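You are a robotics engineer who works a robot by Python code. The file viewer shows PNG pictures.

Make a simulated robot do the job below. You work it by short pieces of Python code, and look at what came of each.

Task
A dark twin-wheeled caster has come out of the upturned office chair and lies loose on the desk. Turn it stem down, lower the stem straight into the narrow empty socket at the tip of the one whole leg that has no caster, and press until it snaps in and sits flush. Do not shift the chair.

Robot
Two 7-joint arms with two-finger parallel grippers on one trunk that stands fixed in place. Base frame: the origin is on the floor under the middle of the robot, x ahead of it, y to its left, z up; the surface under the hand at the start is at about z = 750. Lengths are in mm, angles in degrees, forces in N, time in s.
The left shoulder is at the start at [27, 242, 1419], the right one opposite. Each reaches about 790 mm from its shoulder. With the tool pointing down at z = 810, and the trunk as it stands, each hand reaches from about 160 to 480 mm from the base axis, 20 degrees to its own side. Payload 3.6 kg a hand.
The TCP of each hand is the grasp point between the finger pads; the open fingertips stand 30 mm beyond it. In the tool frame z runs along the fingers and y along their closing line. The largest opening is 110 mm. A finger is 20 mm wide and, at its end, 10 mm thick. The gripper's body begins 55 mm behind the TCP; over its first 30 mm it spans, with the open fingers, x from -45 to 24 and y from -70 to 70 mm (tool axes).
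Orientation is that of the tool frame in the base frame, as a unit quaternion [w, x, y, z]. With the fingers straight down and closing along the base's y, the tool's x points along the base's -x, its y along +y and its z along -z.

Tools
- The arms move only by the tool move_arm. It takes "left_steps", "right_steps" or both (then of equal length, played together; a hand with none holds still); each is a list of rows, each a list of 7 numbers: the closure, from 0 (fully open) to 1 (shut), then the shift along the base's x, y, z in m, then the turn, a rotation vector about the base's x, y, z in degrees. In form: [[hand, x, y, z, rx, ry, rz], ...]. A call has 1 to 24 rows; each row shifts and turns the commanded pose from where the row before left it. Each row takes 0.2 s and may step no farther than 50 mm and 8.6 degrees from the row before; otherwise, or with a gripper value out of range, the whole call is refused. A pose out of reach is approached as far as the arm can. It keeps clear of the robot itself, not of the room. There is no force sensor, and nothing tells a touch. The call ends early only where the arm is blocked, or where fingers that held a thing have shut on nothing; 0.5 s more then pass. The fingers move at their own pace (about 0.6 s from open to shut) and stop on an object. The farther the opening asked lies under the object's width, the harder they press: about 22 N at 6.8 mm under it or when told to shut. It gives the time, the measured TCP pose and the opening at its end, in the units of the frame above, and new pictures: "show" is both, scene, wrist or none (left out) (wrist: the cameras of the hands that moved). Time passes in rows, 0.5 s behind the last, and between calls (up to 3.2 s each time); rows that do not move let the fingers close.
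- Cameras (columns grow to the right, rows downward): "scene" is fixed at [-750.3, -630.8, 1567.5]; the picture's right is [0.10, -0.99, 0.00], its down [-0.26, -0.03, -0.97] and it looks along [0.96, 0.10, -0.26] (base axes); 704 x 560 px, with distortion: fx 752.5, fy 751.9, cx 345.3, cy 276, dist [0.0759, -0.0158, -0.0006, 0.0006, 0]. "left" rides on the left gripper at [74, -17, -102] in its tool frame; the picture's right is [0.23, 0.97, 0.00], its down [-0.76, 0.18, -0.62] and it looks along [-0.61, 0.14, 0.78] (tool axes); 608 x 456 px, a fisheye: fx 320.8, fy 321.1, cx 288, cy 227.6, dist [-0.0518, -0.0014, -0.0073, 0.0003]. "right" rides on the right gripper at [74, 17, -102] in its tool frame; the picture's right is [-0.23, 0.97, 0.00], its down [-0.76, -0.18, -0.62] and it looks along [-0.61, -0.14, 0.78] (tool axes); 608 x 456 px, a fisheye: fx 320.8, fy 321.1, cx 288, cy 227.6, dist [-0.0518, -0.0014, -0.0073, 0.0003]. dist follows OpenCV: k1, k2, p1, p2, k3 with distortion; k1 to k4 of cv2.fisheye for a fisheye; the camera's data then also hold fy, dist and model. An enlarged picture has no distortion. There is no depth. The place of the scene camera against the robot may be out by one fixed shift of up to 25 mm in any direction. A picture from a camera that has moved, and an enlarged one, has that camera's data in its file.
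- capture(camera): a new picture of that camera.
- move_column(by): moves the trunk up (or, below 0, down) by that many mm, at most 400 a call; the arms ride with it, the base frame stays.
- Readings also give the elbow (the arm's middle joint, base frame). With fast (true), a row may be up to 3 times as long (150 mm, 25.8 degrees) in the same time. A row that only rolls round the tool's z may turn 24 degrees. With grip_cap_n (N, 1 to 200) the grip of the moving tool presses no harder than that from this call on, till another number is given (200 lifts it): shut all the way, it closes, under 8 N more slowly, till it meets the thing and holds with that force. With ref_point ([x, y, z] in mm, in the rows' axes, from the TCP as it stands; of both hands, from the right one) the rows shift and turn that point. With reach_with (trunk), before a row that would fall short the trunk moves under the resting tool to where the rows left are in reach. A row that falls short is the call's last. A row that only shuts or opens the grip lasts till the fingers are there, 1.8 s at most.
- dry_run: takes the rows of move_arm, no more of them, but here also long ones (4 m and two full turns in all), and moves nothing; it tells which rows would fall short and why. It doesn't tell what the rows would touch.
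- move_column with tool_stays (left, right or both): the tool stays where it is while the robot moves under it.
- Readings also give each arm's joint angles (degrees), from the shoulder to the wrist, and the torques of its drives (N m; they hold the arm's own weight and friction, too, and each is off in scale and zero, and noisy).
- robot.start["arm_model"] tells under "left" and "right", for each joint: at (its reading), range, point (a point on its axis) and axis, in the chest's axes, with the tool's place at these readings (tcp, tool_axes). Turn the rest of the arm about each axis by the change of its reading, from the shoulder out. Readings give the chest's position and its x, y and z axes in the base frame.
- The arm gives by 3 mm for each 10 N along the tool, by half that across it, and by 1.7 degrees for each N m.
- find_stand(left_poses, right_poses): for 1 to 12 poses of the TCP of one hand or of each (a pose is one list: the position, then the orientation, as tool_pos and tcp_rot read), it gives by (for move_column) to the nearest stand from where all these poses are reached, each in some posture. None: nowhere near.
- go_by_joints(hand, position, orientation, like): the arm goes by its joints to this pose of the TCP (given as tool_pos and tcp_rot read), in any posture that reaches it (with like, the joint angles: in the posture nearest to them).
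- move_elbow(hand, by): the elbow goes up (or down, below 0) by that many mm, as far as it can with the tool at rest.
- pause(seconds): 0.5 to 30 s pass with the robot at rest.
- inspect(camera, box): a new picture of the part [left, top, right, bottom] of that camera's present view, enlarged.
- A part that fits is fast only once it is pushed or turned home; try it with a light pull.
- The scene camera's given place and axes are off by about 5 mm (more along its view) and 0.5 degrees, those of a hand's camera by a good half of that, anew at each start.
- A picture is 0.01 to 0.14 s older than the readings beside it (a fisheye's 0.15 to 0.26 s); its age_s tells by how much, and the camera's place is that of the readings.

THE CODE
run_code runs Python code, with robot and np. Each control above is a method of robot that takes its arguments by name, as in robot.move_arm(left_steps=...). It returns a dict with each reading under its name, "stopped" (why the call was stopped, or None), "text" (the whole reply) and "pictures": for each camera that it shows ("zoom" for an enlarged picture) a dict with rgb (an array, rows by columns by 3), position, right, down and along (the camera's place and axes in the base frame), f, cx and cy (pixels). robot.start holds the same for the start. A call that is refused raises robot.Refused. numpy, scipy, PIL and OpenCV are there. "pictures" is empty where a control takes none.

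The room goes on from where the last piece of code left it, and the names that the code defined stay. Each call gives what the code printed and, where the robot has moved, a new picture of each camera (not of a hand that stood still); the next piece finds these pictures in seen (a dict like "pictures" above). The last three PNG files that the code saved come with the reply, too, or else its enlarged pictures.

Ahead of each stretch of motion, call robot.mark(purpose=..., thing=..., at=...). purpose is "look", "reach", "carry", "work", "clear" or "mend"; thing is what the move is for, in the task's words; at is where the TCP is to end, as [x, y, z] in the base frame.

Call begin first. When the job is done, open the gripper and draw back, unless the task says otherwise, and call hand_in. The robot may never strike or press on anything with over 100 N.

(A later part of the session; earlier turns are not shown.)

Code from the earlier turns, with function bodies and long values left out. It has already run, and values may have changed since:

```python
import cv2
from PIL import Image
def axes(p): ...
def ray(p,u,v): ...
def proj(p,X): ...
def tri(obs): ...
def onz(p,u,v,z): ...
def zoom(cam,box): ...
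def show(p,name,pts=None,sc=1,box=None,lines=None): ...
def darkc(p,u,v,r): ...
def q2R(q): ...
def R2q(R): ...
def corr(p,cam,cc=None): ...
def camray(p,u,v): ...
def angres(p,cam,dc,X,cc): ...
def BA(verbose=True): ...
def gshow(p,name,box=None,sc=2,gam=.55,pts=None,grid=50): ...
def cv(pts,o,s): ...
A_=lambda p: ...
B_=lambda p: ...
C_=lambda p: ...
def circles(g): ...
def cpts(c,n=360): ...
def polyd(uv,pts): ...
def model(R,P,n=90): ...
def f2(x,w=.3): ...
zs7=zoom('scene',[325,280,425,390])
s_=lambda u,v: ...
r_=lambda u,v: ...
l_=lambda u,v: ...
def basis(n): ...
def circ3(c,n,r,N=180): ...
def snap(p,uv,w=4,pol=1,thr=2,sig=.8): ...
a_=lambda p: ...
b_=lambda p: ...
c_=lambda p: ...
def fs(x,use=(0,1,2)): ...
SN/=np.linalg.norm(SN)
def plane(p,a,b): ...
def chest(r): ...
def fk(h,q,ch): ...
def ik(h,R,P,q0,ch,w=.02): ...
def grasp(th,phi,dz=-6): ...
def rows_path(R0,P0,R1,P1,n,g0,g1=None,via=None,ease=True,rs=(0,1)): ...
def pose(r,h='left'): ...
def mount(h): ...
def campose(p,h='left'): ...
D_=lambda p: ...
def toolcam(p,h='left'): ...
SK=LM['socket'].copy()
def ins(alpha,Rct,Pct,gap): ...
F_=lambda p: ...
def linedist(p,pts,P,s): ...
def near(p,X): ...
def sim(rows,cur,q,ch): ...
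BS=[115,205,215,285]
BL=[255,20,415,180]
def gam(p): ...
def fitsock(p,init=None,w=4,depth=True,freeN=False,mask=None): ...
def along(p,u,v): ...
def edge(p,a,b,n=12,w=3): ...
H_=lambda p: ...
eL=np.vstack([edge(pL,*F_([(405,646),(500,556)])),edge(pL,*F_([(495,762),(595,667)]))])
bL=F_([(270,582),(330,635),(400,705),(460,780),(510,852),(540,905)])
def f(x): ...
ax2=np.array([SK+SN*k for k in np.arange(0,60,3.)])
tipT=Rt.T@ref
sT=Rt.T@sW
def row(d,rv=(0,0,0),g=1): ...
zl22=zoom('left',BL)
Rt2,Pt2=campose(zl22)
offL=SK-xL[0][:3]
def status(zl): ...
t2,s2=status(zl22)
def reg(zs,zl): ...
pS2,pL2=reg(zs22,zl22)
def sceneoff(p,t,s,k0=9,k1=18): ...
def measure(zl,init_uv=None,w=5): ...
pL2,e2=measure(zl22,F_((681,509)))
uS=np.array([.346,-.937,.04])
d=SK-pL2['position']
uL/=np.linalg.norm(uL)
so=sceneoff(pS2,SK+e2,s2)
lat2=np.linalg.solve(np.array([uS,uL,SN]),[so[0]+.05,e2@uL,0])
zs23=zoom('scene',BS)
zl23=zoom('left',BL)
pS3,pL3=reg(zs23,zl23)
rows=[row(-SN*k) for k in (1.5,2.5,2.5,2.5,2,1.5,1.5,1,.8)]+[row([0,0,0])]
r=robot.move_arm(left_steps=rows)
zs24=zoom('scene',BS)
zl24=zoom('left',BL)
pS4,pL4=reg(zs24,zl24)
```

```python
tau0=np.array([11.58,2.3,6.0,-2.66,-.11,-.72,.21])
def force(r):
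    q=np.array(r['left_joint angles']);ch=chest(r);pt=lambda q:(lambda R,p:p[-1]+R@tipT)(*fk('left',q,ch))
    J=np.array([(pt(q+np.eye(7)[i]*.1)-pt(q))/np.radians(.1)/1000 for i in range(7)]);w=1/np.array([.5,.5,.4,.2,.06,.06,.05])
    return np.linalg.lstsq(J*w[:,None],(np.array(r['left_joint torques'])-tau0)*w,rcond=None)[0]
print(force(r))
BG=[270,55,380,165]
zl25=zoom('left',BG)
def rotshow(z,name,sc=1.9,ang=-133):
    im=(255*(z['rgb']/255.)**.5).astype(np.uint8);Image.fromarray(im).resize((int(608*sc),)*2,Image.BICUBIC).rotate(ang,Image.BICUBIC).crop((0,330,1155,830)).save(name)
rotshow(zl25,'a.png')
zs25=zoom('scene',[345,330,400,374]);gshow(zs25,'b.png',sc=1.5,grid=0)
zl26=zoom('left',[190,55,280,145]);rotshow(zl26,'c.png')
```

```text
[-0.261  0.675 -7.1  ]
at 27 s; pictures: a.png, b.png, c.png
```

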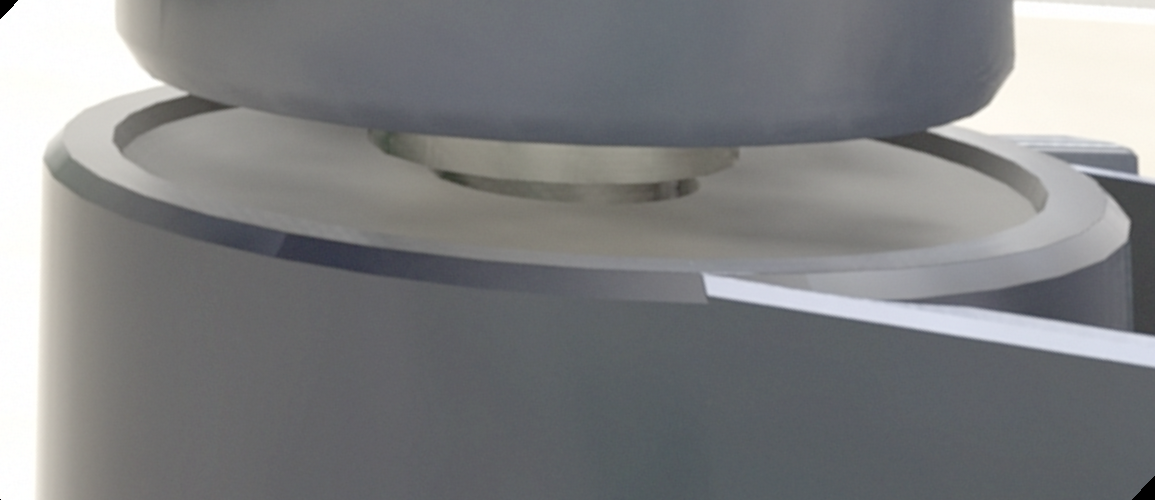

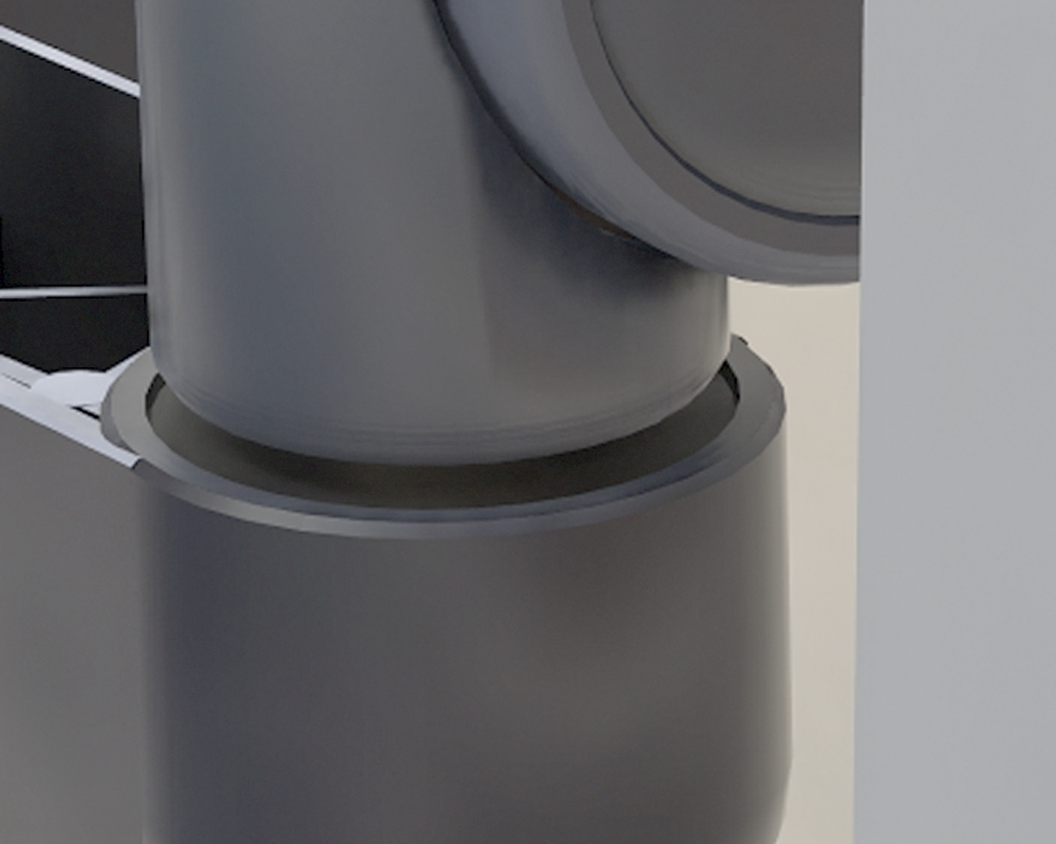

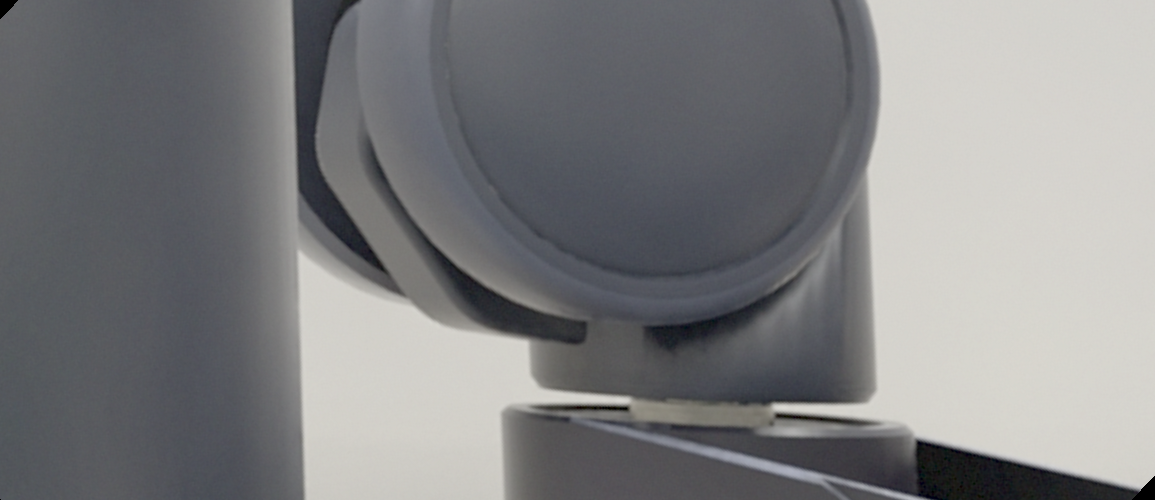

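```python
rows=[row(-SN*k) for k in (1,1.3,1.3,1)]+[row([0,0,0])]
robot.mark(purpose='work',thing='press the caster into the socket',at=(np.array(r['left_tool_pos'])-SN*2).tolist())
r=robot.move_arm(left_steps=rows);print(r['stopped'],r['left_tool_pos'],r['left_joint torques'],r['left_opening'],force(r))
zs26=zoom('scene',BS);zl27=zoom('left',BL);status(zl27);zl28=zoom('left',BG)
gshow(zs26,'a.png',[230,280,470,500],sc=4,grid=0,pts=proj(pS4,ax2));gshow(zl27,'b.png',sc=1.8,grid=0,pts=np.vstack([eL,bL]));rotshow(zl28,'c.png')
```

```text
None [556.9, -145.6, 1276.5] [6.81, 0.16, 1.18, -0.67, 0.79, 1.66, 0.22] 66.9 [ -3.173   4.239 -12.249]
kin gap -22.69 lat [-0.456  0.992 -0.038] tilt [ 0.279  0.513 -0.01 ]
at 28 s; pictures: scene, a.png, b.png, c.png
```

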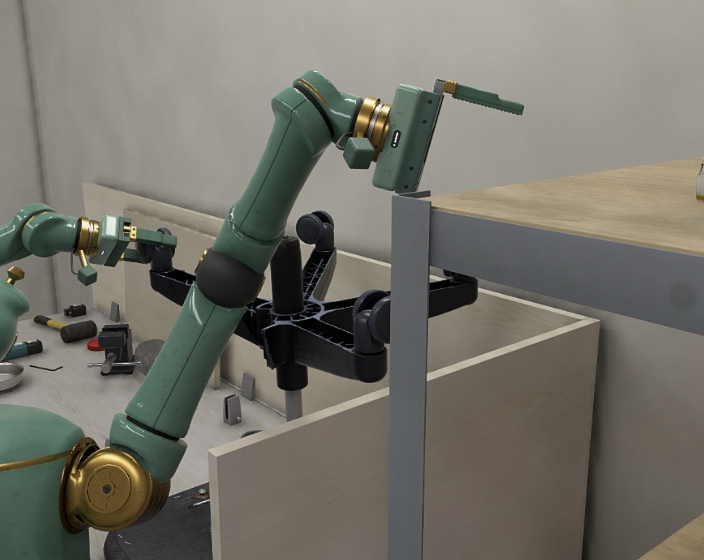

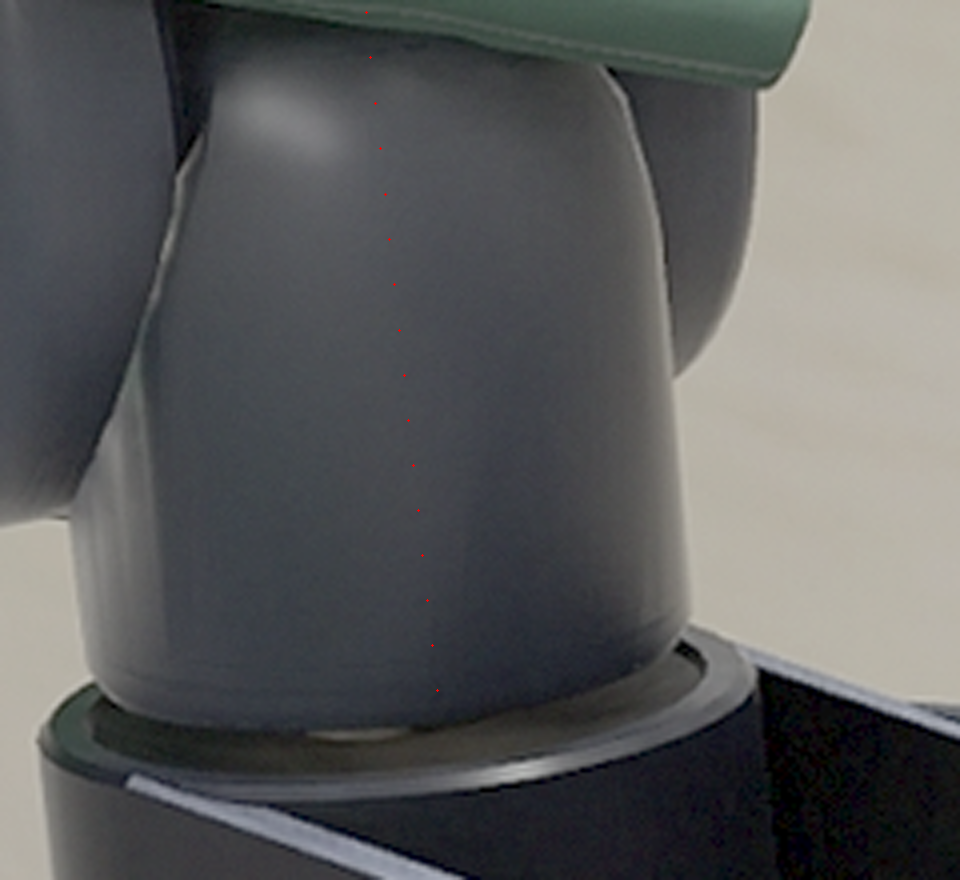

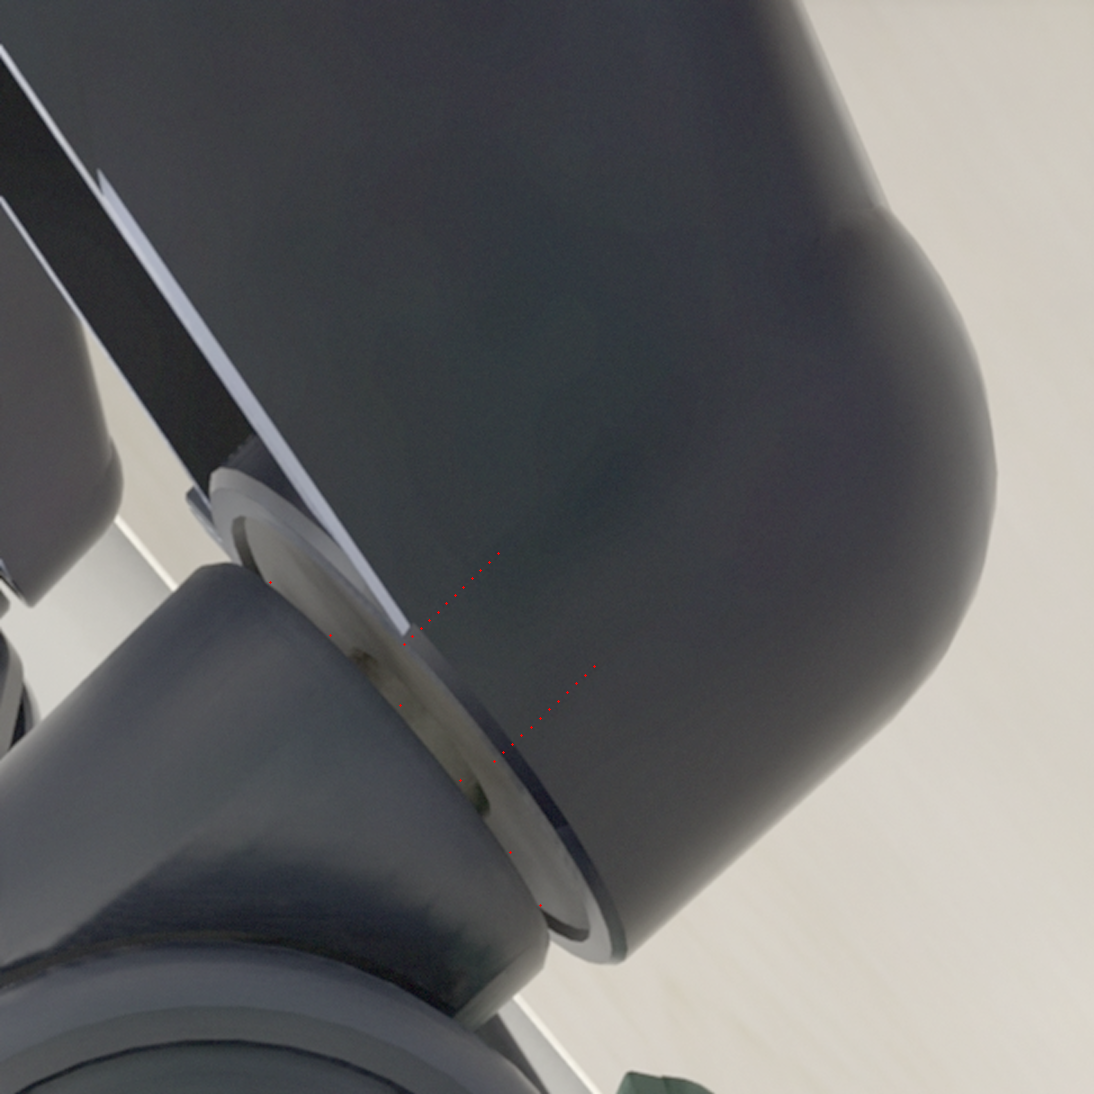

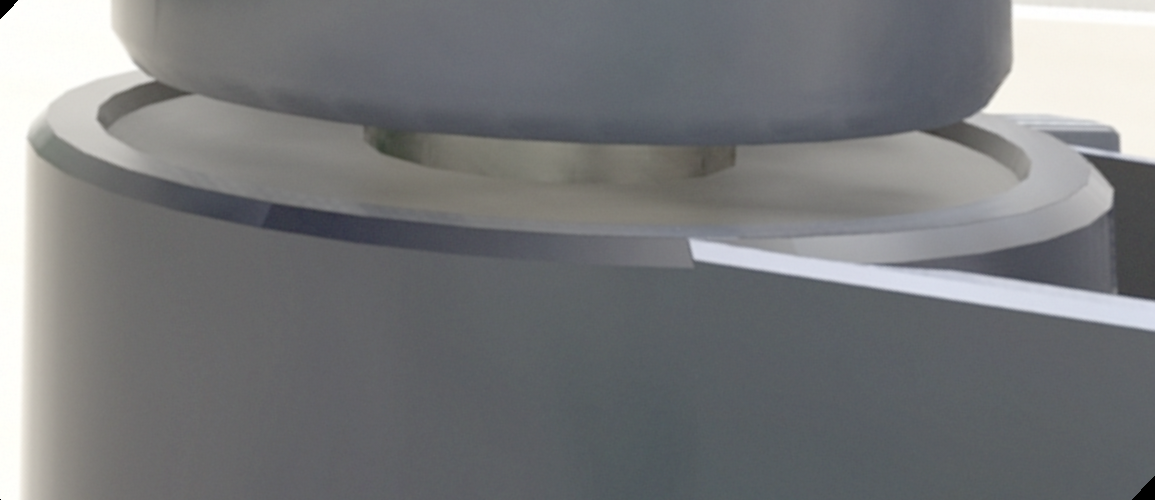

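```python
rows=[row(SN*k) for k in (1.2,2,2,2,1.3,1)]+[row([0,0,0])]
robot.mark(purpose='work',thing='light pull to check the caster holds',at=(np.array(r['left_tool_pos'])+SN*2).tolist())
r=robot.move_arm(left_steps=rows);print(r['stopped'],r['left_tool_pos'],r['left_joint torques'],r['left_opening'],force(r))
zs27=zoom('scene',BS);zl29=zoom('left',BL);status(zl29);zl30=zoom('left',BG)
gshow(zs27,'a.png',[230,280,470,500],sc=4,grid=0,pts=np.vstack([proj(pS4,ax2),proj(pS4,circ3(SK+SN,SN,19.67,60))]));gshow(zl29,'b.png',sc=1.8,grid=0,pts=np.vstack([eL,bL]));rotshow(zl30,'c.png')
```

```text
None [558.7, -148.4, 1279.6] [12.73, 4.38, 7.77, -4.12, -0.59, -1.16, 0.31] 66.9 [0.886 2.24  4.226]
kin gap -21.62 lat [1.451 0.329 0.017] tilt [-0.207  0.298 -0.013]
at 29 s; pictures: scene, a.png, b.png, c.png
```

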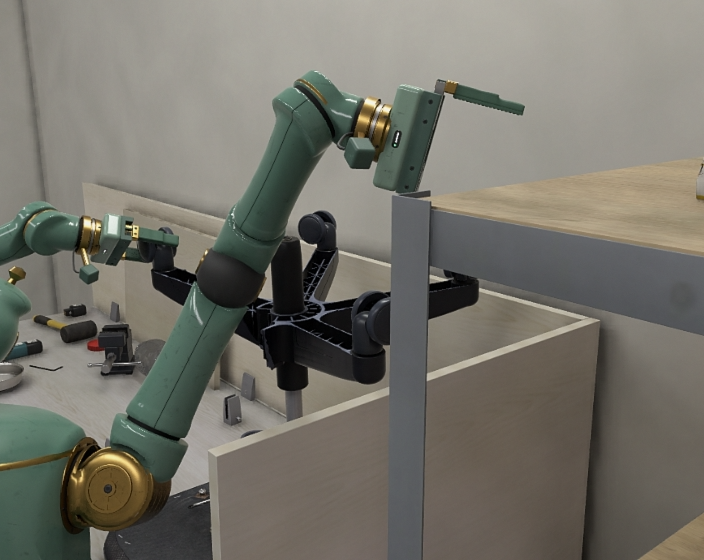

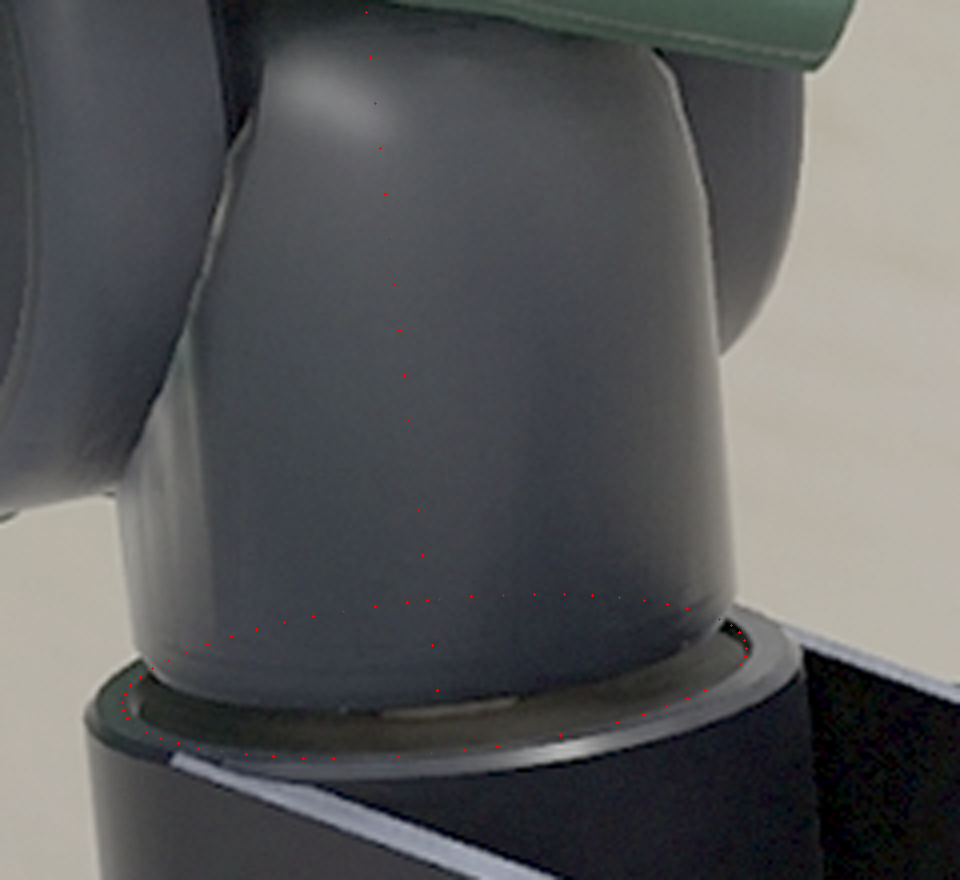

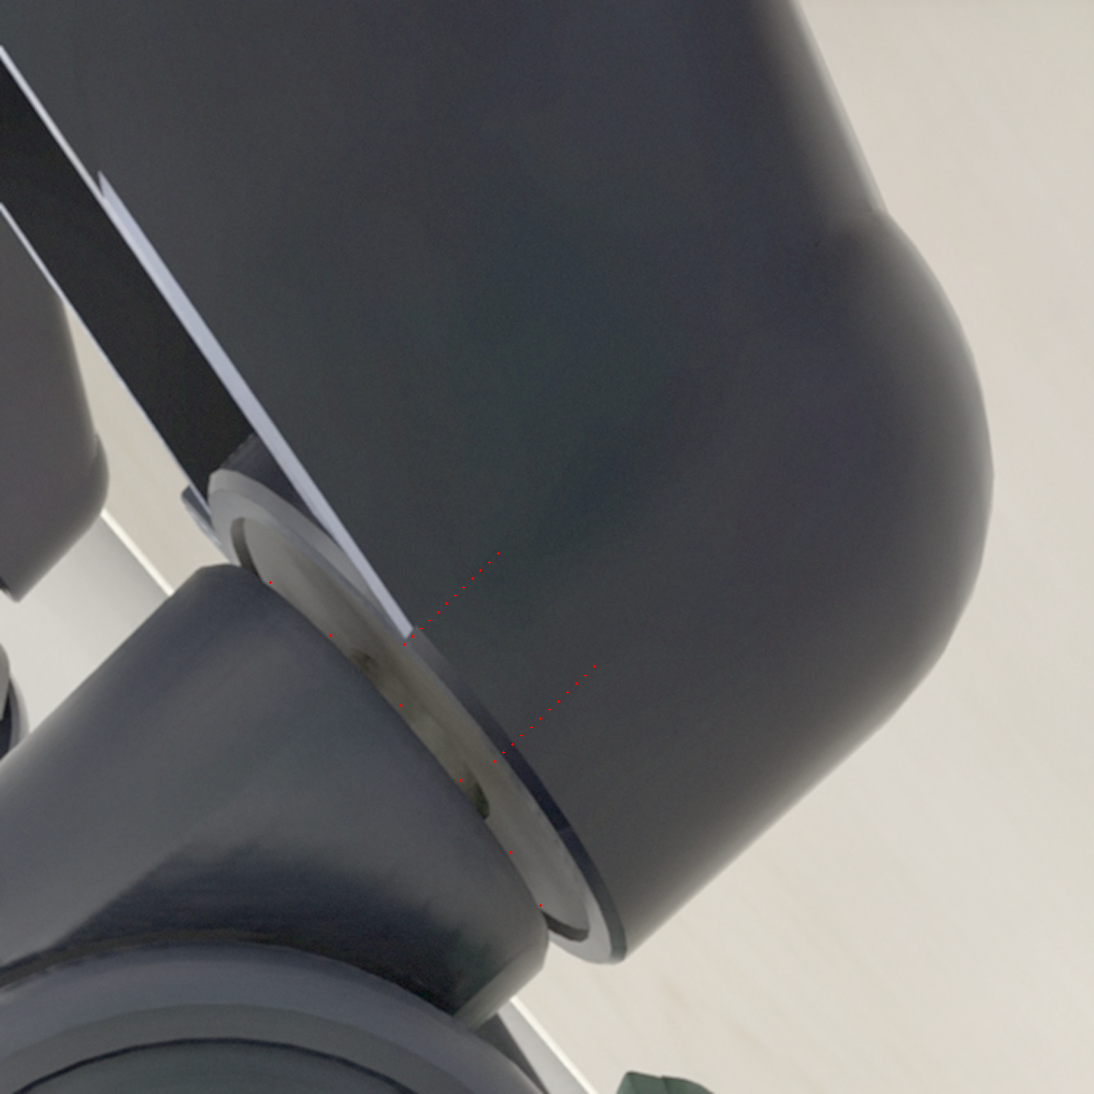

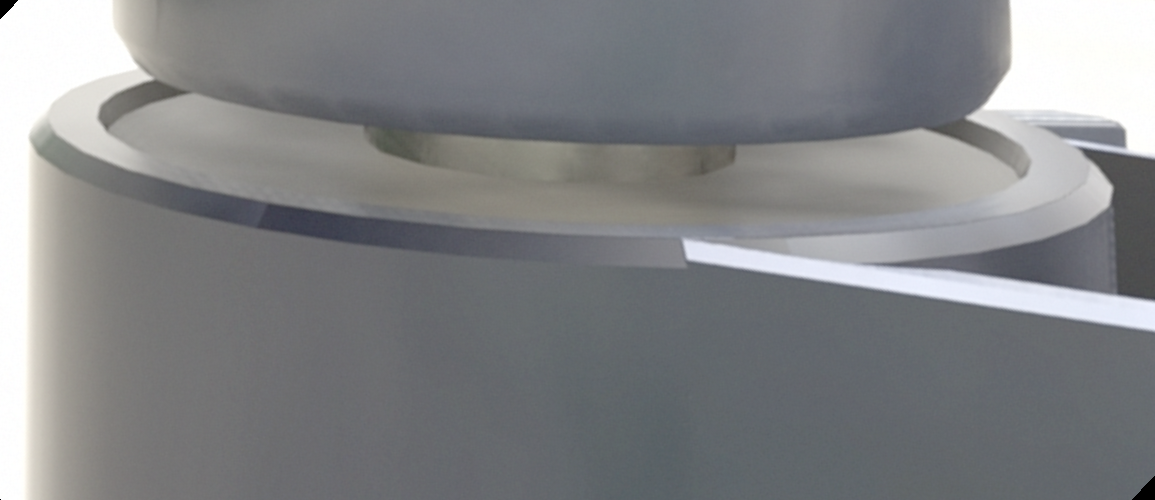

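```python
Rt,Pt=campose(zl30);z=Rt[:,2]
rows=[row(-SN*2,g=1),row(-SN*.5,g=.15),row([0,0,0],g=.15),row([0,0,0],g=.15)]+[row(-z*k+np.array([0,0,u]),g=.15) for k,u in ((4,0),(12,0),(20,0),(26,2),(26,5),(20,5),(10,3))]
print(robot.dry_run(left_steps=rows)['text'])
robot.mark(purpose='clear',thing='caster',at=(Pt-z*118+[0,0,12.5]).tolist())
r=robot.move_arm(left_steps=rows);print(r['stopped'],r['left_tool_pos'],r['left_opening'])
zs28=zoom('scene',BS);gshow(zs28,'a.png',[130,130,500,520],sc=2.6,grid=0,pts=proj(pS4,circ3(SK+SN,SN,19.67,60)))
zs29=zoom('scene',[325,280,425,390]);Image.fromarray(np.hstack([zs7['rgb'],zs29['rgb']])).save('b.png')
g=lambda z:z['rgb'].mean(2).astype(np.float32)[30:550,150:425]
print('chair shift px',cv2.phaseCorrelate(g(zs7),g(zs29)))
p=robot.capture(camera='left')['pictures']['left'];u,v=proj(corr(p,'left'),SK+[0,0,25])[0];zl31=zoom('left',[int(u-75),max(0,int(v-75)),int(u+75),int(v+75)])
Image.fromarray((255*(zl31['rgb']/255.)**.55).astype(np.uint8)).resize((1000,1000),Image.BICUBIC).rotate(-133,Image.BICUBIC).save('c.png')
```

```text
every row is in reach
None [502.3, -48.4, 1326.4] 93.1
chair shift px ((-1.1175736655538344, 0.010834065492986156), 0.9432907402760699)
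at 32 s; pictures: scene, left, a.png, b.png, c.png
```

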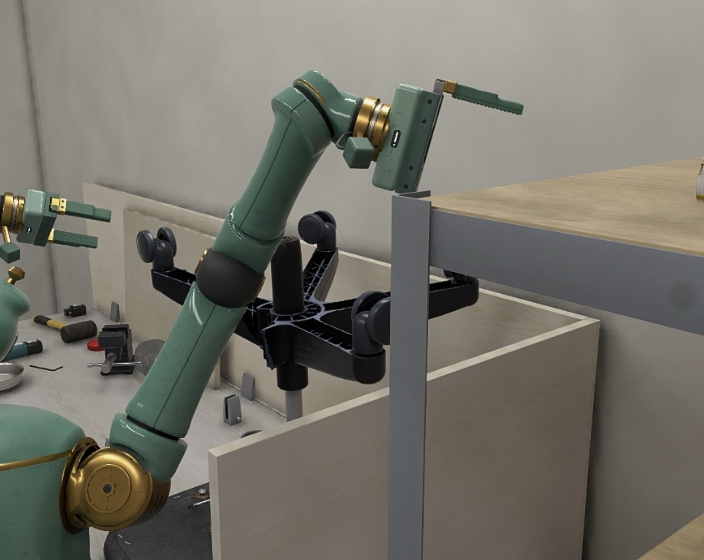

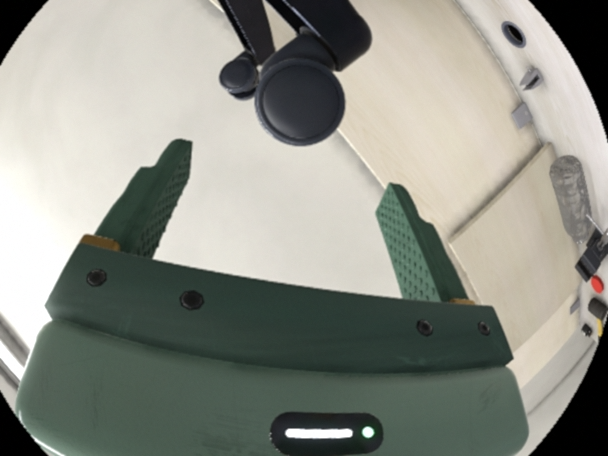

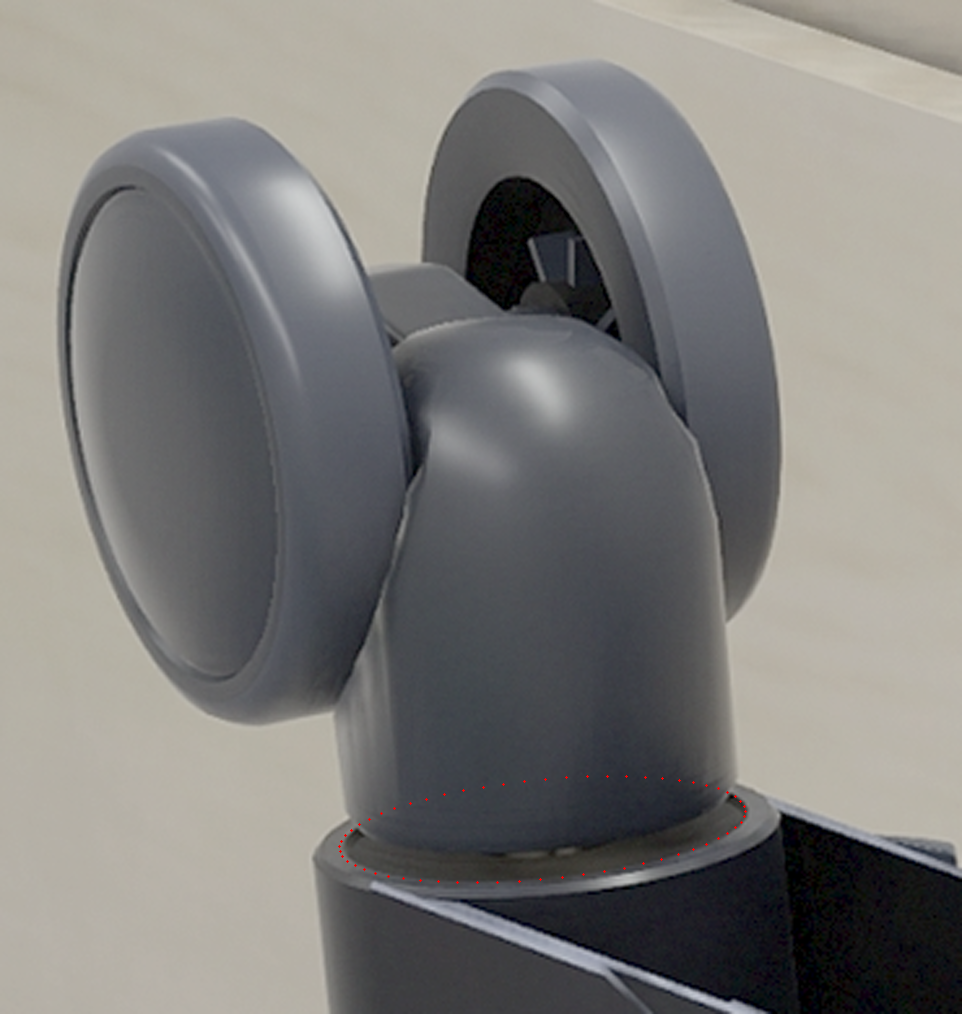

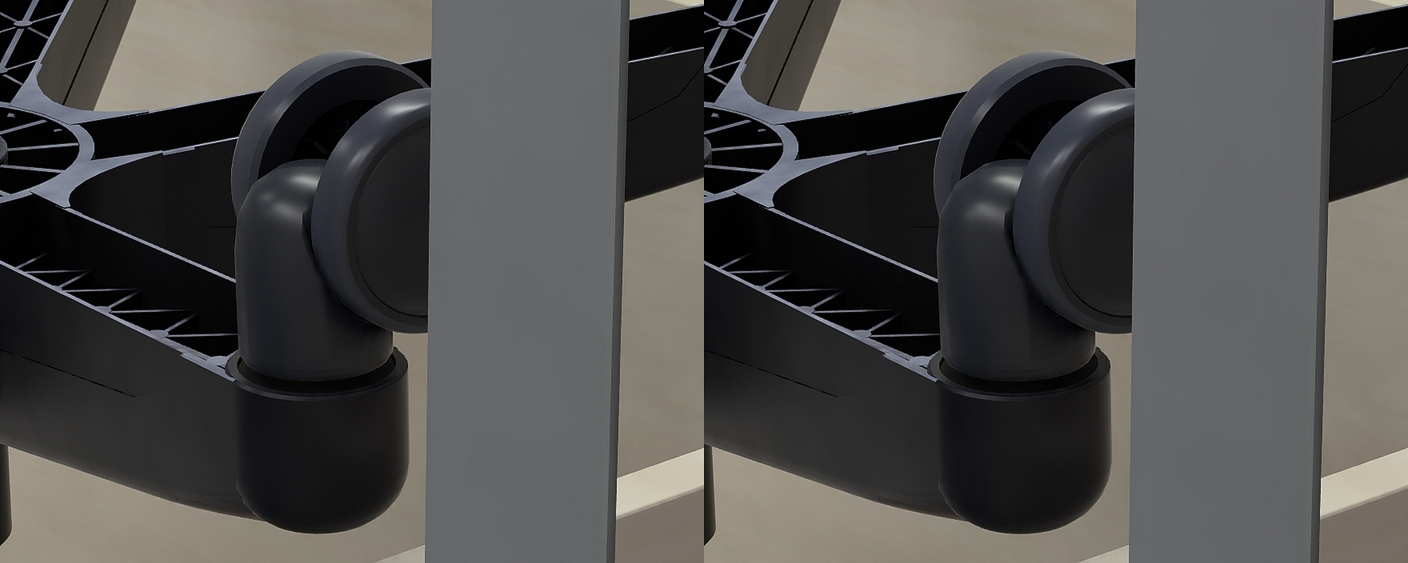

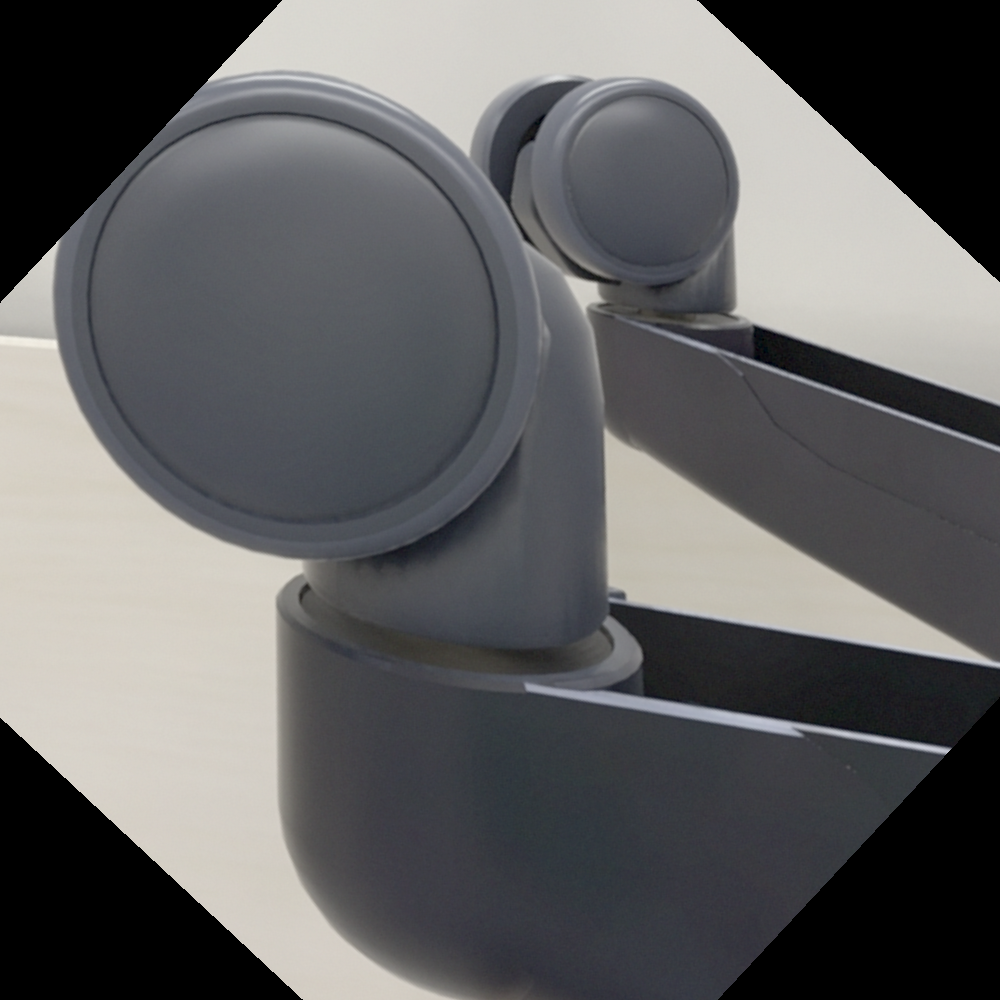

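Request:
hand_in()

```text
Handed in.
```

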